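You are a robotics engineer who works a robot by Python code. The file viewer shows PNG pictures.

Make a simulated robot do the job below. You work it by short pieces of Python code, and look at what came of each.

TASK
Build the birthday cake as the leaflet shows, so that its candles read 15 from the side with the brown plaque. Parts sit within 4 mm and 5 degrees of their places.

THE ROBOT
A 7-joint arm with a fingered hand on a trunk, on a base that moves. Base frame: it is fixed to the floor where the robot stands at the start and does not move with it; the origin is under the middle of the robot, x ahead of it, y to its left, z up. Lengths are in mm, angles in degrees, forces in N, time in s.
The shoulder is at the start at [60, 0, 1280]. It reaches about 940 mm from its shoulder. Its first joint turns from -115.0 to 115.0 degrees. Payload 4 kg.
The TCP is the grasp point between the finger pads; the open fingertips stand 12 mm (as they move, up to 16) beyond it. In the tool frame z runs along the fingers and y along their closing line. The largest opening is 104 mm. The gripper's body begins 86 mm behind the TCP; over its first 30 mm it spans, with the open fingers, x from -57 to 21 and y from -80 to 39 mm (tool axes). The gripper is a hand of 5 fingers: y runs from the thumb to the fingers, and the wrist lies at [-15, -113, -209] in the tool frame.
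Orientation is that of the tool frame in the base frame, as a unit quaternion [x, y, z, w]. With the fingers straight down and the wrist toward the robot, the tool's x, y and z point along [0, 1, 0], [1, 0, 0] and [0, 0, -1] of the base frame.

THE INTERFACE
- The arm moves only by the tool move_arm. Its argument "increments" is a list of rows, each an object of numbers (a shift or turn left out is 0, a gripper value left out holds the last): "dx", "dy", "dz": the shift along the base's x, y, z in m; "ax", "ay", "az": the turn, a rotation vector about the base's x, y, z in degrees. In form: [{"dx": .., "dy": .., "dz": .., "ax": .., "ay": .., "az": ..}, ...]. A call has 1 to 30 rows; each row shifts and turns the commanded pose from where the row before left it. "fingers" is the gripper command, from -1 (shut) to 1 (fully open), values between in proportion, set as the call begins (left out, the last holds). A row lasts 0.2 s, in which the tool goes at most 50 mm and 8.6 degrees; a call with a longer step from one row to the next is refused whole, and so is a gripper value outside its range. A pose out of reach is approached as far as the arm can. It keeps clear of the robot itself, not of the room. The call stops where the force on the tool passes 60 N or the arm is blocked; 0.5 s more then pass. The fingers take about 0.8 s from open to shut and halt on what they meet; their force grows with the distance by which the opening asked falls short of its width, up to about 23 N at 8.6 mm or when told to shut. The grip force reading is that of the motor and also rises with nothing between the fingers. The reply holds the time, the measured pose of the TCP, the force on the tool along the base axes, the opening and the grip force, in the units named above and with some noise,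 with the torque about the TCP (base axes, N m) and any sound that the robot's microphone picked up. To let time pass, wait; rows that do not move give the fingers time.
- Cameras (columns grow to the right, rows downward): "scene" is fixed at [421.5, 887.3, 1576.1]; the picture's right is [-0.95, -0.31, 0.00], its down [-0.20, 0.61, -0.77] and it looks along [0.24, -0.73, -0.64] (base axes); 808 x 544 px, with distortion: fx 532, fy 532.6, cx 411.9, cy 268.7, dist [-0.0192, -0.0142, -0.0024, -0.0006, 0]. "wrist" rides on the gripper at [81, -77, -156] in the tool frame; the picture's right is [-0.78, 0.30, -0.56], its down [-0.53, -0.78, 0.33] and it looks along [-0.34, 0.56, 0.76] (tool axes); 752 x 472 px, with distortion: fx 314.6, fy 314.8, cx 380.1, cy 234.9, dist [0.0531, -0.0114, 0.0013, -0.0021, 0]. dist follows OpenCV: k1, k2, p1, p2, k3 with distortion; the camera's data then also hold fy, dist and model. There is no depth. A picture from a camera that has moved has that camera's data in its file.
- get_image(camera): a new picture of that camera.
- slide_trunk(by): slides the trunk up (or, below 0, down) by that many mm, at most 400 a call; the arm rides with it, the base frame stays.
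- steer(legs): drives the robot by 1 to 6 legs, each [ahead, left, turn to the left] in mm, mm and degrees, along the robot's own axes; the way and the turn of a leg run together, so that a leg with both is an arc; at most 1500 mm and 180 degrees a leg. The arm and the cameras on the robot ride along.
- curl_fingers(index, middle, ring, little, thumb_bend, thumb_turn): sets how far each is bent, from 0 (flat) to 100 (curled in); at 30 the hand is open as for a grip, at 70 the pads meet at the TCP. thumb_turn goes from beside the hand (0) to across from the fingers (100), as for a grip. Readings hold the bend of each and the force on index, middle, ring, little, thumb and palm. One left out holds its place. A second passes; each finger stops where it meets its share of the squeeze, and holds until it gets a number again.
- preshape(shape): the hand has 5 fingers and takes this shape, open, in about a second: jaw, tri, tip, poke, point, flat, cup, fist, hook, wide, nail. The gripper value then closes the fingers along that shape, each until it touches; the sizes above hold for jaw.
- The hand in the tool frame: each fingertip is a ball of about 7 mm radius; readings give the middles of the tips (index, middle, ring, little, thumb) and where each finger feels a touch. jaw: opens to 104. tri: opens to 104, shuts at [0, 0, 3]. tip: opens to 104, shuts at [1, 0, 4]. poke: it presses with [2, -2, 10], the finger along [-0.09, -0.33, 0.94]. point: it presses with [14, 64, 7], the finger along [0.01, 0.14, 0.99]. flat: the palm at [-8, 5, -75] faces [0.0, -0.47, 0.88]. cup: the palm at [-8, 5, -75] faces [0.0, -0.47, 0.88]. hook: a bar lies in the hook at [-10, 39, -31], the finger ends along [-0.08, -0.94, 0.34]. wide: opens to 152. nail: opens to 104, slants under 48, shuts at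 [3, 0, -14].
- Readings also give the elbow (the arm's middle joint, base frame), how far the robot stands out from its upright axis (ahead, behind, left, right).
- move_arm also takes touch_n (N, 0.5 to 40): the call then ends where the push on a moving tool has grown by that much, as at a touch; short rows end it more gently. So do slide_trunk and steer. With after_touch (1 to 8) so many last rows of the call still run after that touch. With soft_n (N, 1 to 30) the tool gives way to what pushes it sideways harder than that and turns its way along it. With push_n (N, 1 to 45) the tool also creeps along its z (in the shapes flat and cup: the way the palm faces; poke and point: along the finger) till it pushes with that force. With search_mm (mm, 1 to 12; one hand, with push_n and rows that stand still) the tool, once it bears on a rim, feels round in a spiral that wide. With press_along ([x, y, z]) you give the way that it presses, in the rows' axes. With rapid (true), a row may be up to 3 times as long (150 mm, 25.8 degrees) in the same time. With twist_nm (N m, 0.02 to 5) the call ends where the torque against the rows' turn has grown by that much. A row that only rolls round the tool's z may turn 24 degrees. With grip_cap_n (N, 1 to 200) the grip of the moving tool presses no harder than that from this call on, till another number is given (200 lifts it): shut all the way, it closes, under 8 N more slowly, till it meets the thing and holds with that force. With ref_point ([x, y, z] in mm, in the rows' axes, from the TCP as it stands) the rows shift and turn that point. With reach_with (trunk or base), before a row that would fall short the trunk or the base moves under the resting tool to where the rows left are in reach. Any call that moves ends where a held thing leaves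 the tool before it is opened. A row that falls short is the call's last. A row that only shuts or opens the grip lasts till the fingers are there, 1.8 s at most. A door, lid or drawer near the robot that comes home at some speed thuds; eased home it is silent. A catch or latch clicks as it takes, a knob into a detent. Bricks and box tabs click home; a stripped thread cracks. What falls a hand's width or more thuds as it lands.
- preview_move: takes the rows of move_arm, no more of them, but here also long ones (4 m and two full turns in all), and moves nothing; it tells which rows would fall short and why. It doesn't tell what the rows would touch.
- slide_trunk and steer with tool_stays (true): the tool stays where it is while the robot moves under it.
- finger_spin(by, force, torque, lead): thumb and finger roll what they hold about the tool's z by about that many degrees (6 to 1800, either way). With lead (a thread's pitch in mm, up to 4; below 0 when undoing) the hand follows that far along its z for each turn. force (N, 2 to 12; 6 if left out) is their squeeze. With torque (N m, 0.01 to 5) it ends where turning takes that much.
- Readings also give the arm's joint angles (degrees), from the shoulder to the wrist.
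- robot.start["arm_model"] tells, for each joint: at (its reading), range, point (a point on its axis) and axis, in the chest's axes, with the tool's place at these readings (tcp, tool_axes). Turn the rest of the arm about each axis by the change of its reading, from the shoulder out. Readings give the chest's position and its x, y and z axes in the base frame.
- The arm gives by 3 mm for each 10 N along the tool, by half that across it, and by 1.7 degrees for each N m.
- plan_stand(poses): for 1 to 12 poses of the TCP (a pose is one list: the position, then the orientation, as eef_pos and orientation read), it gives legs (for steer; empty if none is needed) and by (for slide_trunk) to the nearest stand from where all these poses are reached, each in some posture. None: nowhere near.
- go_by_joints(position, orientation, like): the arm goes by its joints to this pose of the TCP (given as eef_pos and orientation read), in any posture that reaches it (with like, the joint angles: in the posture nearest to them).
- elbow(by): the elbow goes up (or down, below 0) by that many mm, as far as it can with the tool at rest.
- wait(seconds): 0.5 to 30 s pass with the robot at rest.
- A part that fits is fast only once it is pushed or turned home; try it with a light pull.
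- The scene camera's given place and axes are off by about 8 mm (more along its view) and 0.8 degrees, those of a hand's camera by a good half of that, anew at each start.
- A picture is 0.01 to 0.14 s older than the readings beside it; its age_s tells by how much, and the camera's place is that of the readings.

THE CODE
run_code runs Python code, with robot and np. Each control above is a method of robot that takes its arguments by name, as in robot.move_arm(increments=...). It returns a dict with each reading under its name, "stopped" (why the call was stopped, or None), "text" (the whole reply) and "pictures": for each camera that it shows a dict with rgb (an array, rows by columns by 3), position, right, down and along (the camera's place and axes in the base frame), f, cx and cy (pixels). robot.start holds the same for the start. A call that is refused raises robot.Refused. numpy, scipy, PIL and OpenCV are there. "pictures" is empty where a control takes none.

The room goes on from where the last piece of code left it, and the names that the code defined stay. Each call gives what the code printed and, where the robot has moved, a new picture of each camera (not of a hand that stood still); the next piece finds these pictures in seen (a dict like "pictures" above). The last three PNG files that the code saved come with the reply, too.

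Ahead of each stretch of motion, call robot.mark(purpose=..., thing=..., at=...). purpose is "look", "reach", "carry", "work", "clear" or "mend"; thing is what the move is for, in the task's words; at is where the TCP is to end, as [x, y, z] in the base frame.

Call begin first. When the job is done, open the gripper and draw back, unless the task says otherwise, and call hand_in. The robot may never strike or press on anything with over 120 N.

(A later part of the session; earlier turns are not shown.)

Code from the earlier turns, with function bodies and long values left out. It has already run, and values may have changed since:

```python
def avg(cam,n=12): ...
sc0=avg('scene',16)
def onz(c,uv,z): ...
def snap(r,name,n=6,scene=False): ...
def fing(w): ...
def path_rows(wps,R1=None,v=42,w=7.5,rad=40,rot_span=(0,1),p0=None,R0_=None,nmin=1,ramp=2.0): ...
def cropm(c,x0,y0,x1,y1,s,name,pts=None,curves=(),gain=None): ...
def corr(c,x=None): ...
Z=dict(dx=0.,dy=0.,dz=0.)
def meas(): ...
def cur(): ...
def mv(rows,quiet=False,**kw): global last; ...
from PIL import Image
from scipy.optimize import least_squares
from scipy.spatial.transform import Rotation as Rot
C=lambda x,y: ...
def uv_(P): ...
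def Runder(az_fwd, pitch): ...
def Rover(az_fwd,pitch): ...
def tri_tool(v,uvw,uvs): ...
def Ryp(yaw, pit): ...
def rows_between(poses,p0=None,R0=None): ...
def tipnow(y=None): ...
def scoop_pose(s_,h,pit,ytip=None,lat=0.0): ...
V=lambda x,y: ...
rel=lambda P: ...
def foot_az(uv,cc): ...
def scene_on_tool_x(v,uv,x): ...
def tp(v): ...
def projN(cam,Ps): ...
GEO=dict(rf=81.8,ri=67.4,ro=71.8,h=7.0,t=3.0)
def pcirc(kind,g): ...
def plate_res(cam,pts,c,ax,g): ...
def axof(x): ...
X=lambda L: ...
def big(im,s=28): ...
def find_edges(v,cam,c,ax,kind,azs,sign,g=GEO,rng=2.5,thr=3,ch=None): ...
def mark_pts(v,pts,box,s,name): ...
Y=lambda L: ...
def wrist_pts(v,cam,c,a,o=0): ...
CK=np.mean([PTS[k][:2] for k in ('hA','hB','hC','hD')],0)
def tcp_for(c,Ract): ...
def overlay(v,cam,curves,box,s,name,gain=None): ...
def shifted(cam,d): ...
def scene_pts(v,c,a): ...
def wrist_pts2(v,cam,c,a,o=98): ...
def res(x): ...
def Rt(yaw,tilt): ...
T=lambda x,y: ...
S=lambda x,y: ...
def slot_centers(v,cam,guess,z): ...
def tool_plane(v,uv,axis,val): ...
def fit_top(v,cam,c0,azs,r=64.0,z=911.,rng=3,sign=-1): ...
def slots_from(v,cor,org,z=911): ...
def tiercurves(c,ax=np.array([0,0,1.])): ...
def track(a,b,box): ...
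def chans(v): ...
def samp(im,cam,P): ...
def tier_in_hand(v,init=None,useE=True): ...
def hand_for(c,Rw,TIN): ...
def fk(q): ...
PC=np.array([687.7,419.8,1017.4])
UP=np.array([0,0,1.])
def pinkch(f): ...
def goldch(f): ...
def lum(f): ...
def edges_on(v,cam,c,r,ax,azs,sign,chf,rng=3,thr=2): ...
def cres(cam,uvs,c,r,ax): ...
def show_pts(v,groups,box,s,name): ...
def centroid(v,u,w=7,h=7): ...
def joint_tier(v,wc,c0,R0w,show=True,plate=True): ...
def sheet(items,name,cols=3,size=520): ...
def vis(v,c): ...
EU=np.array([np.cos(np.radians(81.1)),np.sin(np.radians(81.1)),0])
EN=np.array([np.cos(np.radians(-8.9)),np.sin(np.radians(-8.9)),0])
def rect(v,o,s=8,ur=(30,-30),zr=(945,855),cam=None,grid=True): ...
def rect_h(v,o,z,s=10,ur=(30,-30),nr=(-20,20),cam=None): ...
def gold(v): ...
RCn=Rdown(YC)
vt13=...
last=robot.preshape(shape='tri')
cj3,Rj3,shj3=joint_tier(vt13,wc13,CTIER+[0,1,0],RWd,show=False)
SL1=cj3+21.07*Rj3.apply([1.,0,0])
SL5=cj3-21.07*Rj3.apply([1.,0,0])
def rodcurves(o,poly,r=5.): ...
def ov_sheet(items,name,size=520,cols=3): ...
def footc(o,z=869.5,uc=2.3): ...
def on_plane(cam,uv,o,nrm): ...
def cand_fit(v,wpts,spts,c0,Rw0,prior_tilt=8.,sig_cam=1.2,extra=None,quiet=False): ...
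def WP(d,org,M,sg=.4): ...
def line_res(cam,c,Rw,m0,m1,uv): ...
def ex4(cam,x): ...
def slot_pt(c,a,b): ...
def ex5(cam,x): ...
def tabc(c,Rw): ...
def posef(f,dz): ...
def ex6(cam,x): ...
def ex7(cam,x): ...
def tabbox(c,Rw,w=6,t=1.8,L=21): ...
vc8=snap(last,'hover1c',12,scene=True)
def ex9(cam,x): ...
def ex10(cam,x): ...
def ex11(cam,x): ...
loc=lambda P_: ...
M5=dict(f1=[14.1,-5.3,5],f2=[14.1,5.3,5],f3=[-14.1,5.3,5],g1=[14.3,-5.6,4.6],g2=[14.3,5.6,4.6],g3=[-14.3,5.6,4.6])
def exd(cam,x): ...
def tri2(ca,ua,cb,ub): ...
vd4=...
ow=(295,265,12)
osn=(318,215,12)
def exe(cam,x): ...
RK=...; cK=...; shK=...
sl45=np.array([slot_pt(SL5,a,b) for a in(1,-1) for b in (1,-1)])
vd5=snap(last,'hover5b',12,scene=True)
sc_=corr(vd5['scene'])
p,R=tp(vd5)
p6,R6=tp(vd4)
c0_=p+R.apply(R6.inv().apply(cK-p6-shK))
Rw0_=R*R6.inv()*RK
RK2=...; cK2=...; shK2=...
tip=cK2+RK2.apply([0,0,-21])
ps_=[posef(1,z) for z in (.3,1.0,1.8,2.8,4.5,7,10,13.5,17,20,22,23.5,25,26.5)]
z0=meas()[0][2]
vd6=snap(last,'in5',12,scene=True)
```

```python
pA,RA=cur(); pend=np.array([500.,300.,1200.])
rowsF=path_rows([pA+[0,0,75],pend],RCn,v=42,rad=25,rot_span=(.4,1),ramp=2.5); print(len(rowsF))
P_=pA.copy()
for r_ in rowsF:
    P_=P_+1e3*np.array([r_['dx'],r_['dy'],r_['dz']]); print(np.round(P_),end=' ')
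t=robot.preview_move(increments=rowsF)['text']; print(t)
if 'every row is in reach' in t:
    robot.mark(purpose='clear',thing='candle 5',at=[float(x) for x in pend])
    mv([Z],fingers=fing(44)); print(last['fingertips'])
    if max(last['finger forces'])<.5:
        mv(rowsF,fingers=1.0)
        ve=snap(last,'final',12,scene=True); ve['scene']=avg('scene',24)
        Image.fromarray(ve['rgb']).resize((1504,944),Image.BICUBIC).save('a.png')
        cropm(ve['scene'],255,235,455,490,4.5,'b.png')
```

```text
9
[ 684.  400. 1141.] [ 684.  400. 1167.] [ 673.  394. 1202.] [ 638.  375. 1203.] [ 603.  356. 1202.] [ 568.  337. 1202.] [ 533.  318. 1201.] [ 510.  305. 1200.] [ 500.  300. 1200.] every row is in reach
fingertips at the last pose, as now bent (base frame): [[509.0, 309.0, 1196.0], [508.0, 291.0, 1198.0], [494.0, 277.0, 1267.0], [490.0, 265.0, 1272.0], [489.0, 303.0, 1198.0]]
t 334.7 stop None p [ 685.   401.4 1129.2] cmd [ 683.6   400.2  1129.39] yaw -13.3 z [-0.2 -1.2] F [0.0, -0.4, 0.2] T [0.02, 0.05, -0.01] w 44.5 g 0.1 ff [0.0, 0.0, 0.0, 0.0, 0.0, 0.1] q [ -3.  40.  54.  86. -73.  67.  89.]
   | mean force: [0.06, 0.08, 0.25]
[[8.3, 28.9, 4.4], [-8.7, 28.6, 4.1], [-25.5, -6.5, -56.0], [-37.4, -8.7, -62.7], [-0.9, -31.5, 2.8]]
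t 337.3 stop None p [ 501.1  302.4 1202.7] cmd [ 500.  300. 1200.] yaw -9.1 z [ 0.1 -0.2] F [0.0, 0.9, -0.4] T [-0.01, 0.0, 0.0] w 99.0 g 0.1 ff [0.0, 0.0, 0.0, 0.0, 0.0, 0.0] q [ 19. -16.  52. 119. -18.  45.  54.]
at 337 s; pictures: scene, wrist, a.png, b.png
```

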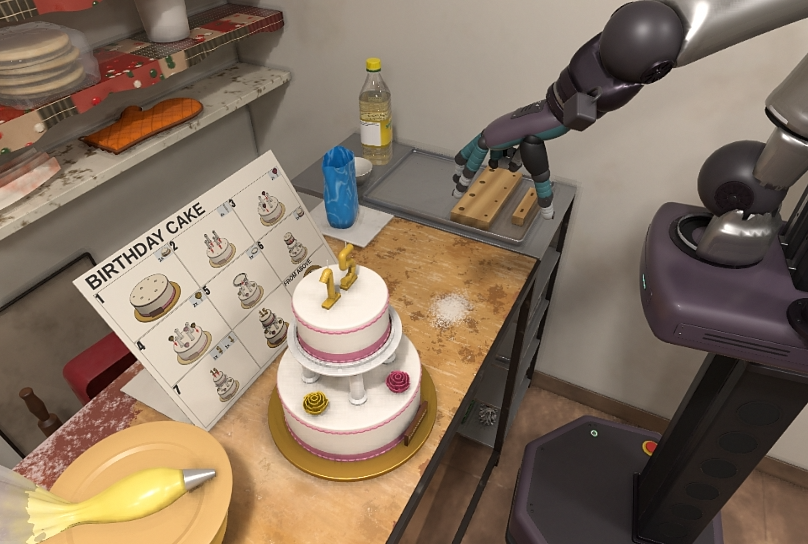

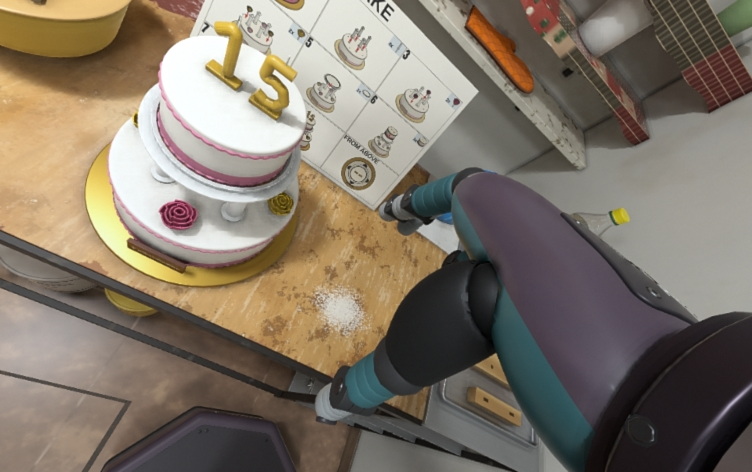

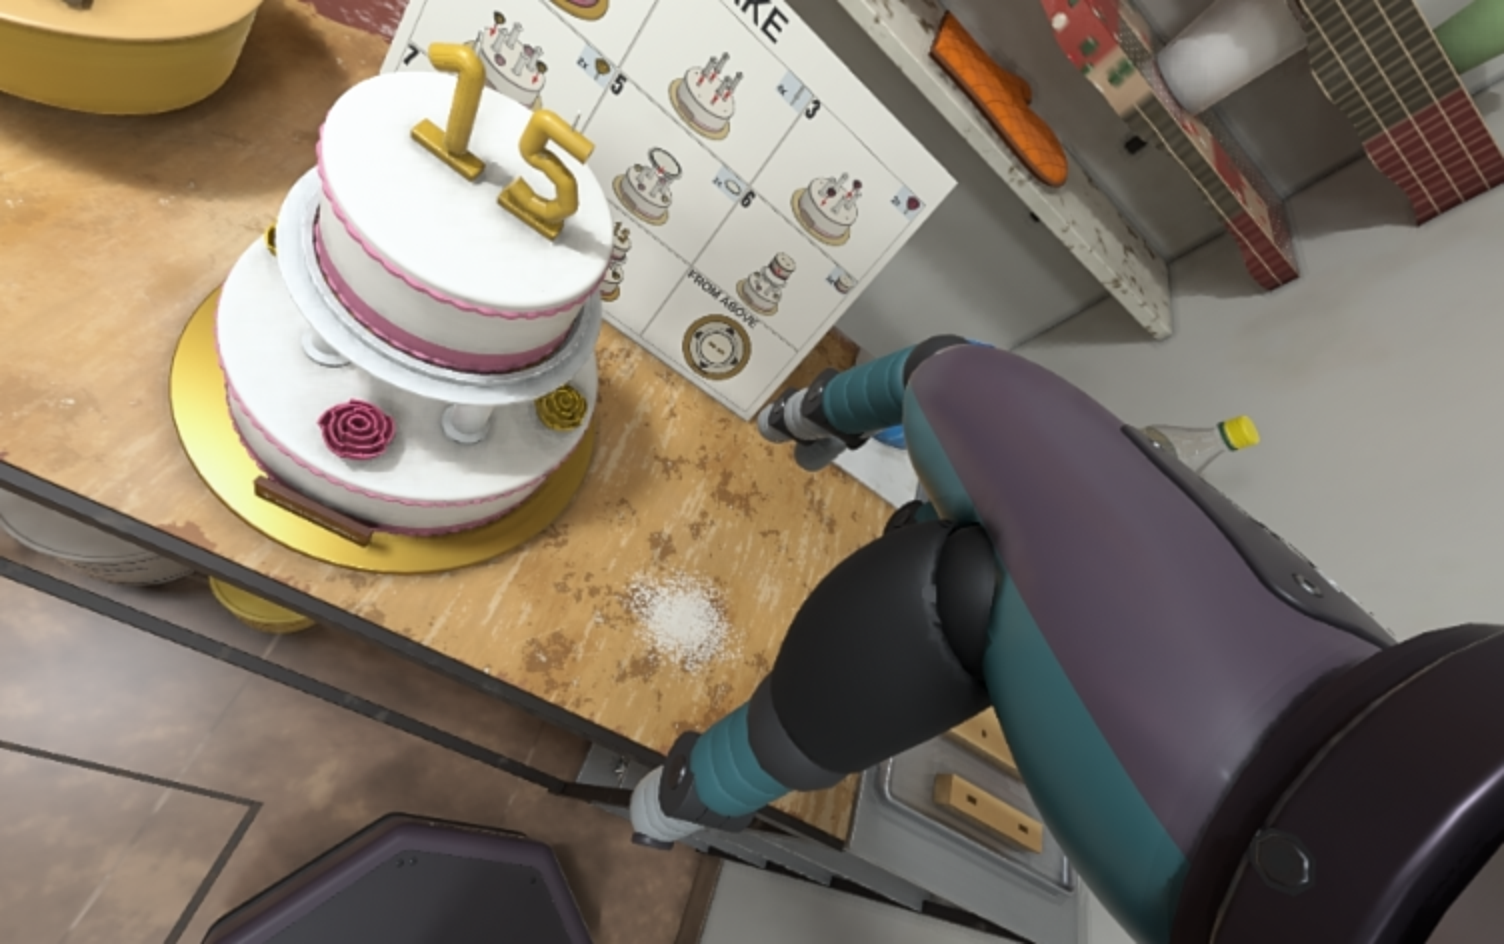

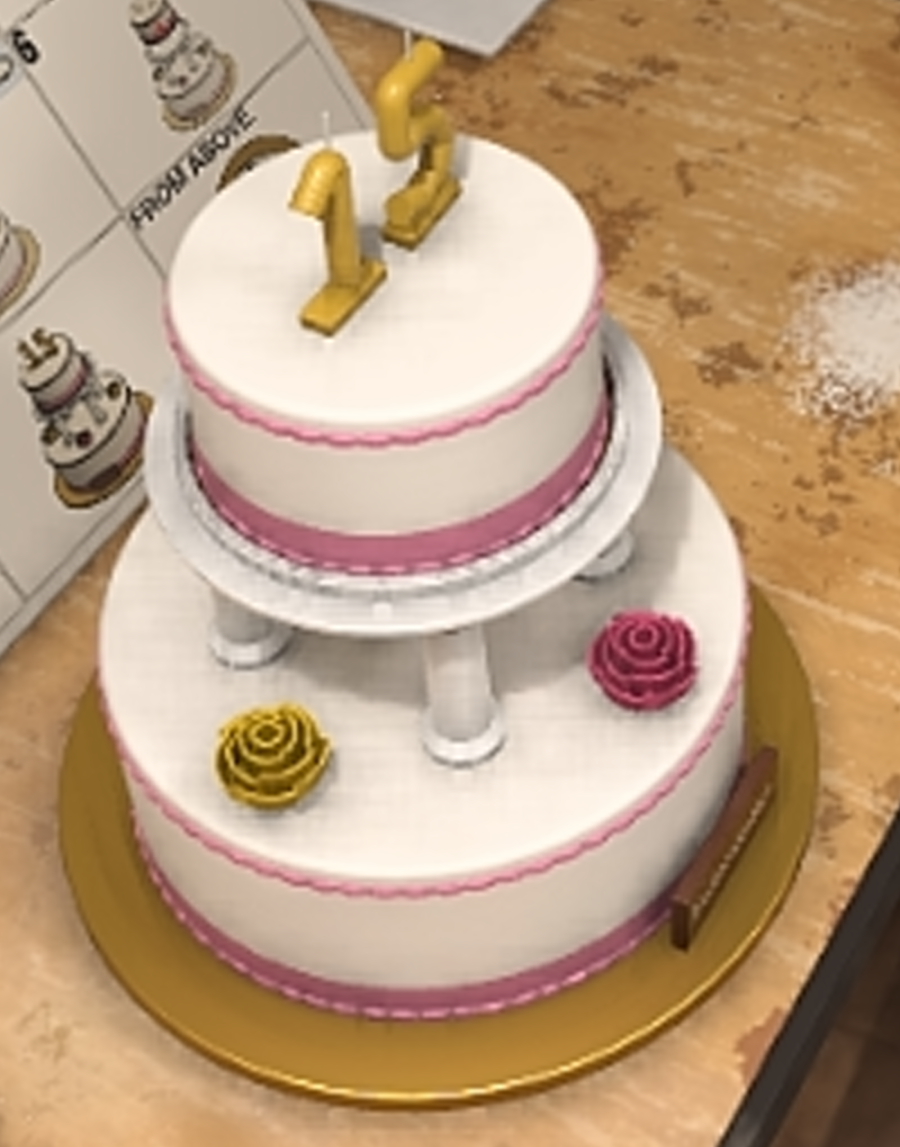

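```python
cm=(SL1+SL5)/2
A_=rect_h(ve['scene'],cm,1094.3,s=10,ur=(50,-50),nr=(-20,20)); B_=rect_h(ve,cm,1094.3,s=10,ur=(50,-50),nr=(-20,20))
C_=rect(ve,cm,s=10,ur=(50,-50),zr=(1170,1080))
Image.fromarray(np.vstack([A_,B_,C_])).save('a.png')
sc_=corr(ve['scene']); az=np.arange(0,360,4)
es=edges_on(ve['scene'],sc_,cj3-UP*49.3,64.6,UP,np.arange(50,190,3),+1,pinkch,rng=4)
s=least_squares(lambda x:cres(sc_,es,np.array([x[0],x[1],cj3[2]-49.2]),64.6,UP),cj3[:2]); print('tier centre',s.x,'cake centre',CK,np.std(s.fun))
ef=edges_on(ve['scene'],sc_,PC-UP*GEO['t'],GEO['rf'],UP,np.arange(60,185,3),-1,lum,rng=2.5,thr=5)
print('plate edge residual px',np.round(np.median(cres(sc_,ef,PC-UP*GEO['t'],GEO['rf'],UP)),2),len(ef))
# plaque direction from the wrist picture
cw=corr(ve); a_,b_=[onz(cw,np.array(u)/2.,880) for u in ((259,478),(375,530))]; print('plaque az',np.degrees(np.arctan2(*(a_-b_)[1::-1])))
Image.fromarray(np.vstack([sc0['rgb'],ve['scene']['rgb']])).resize((1212,1632),Image.BICUBIC).save('b.png')
Image.fromarray(np.hstack([cropm(vt13,385,415,450,472,11,None),cropm(vc8,283,187,340,244,11,None)])).save('c.png')
```

```text
tier centre [687.4  420.87] cake centre [687.76 419.4 ] 0.09008452439306366
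plate edge residual px 0.5 42
plaque az 83.30933518168256
at 337 s; pictures: a.png, b.png, c.png
```

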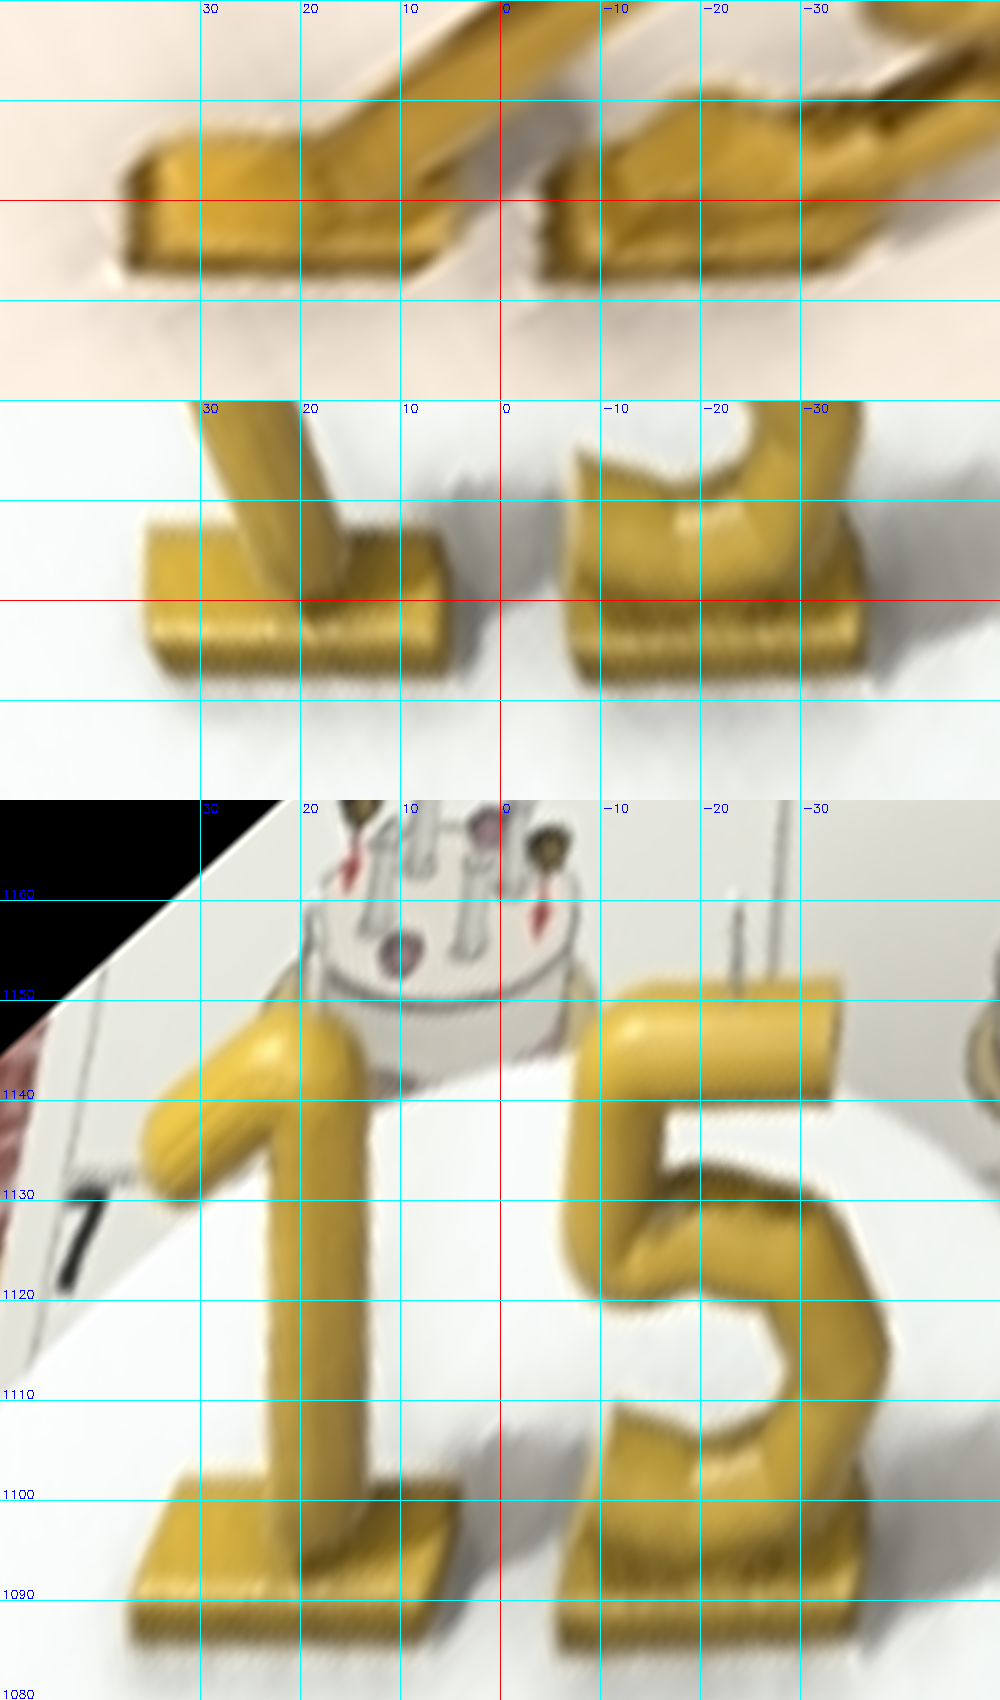

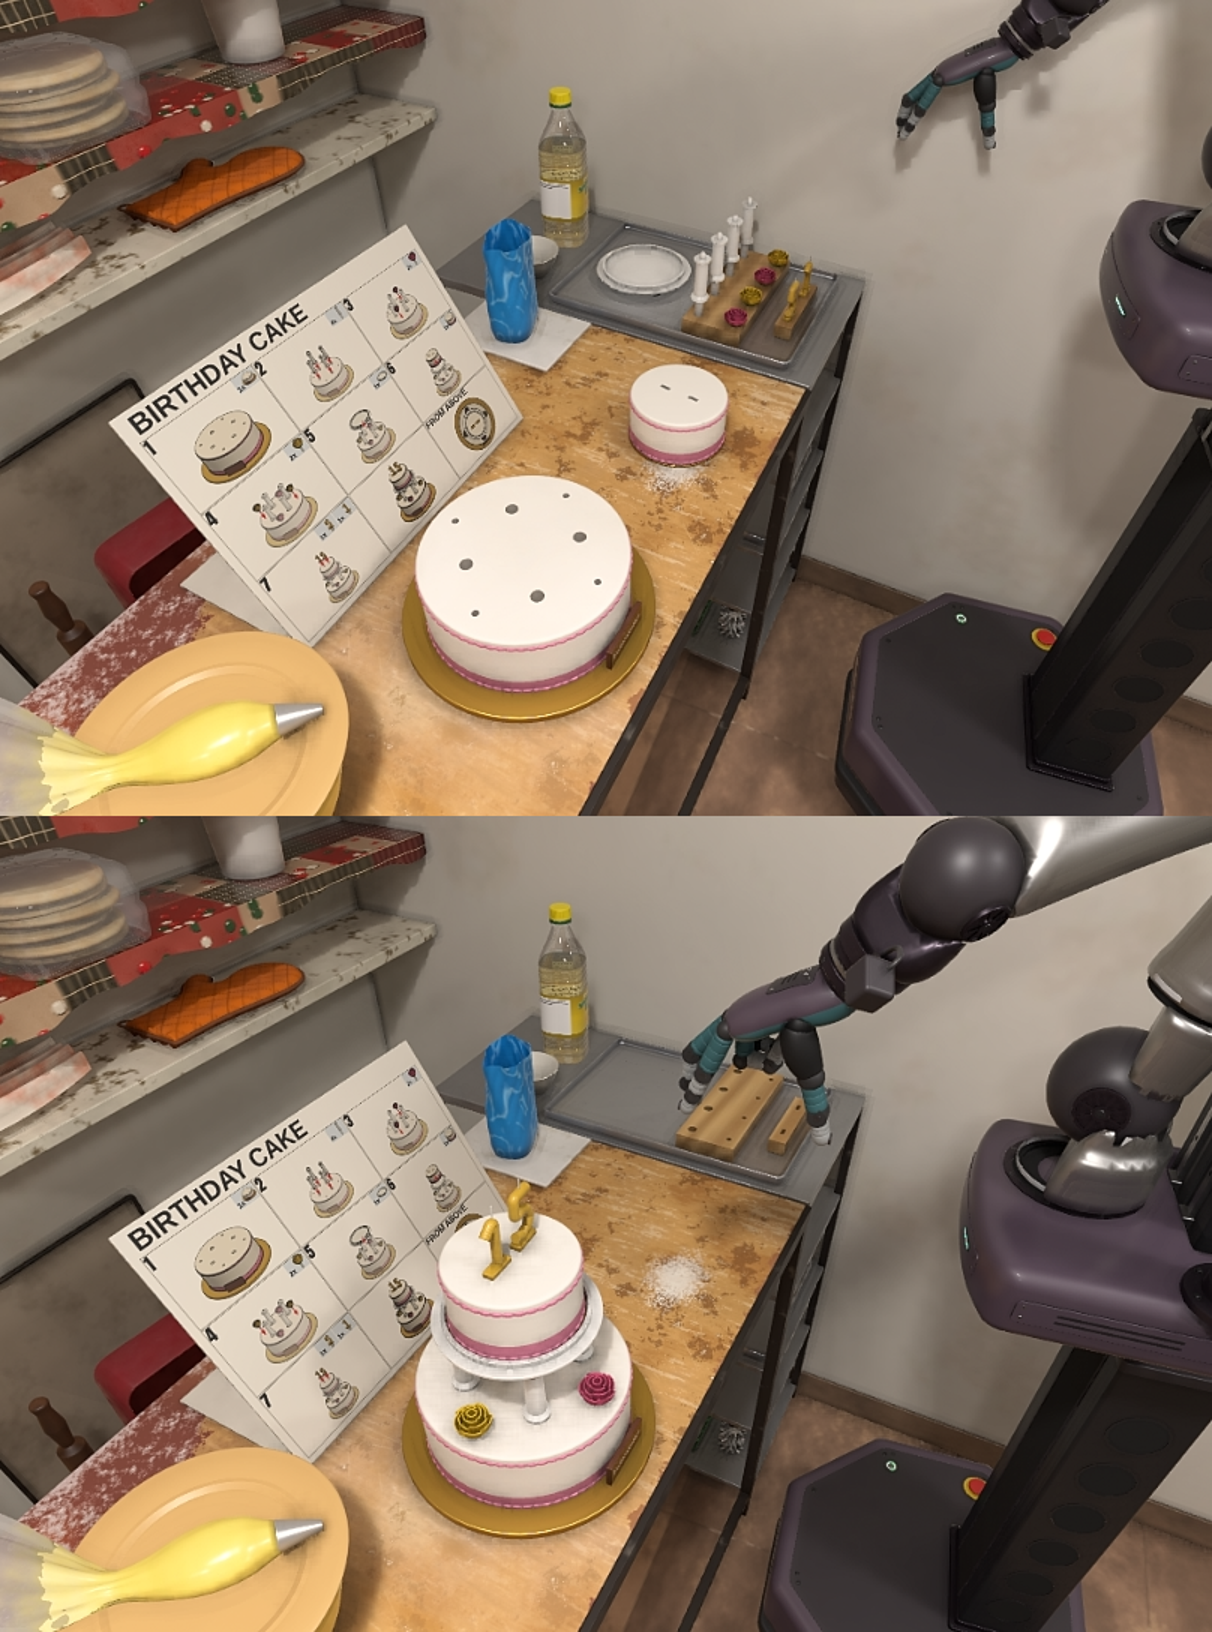

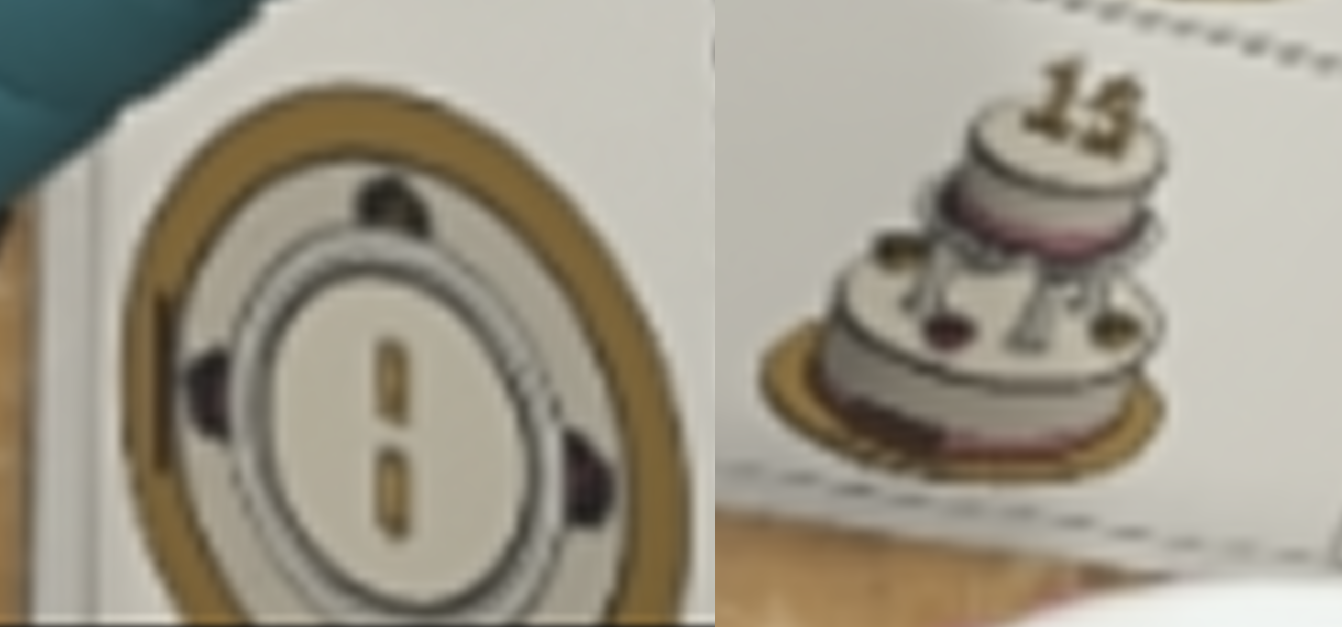

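Request:
hand_in()

```text
Handed in.
```

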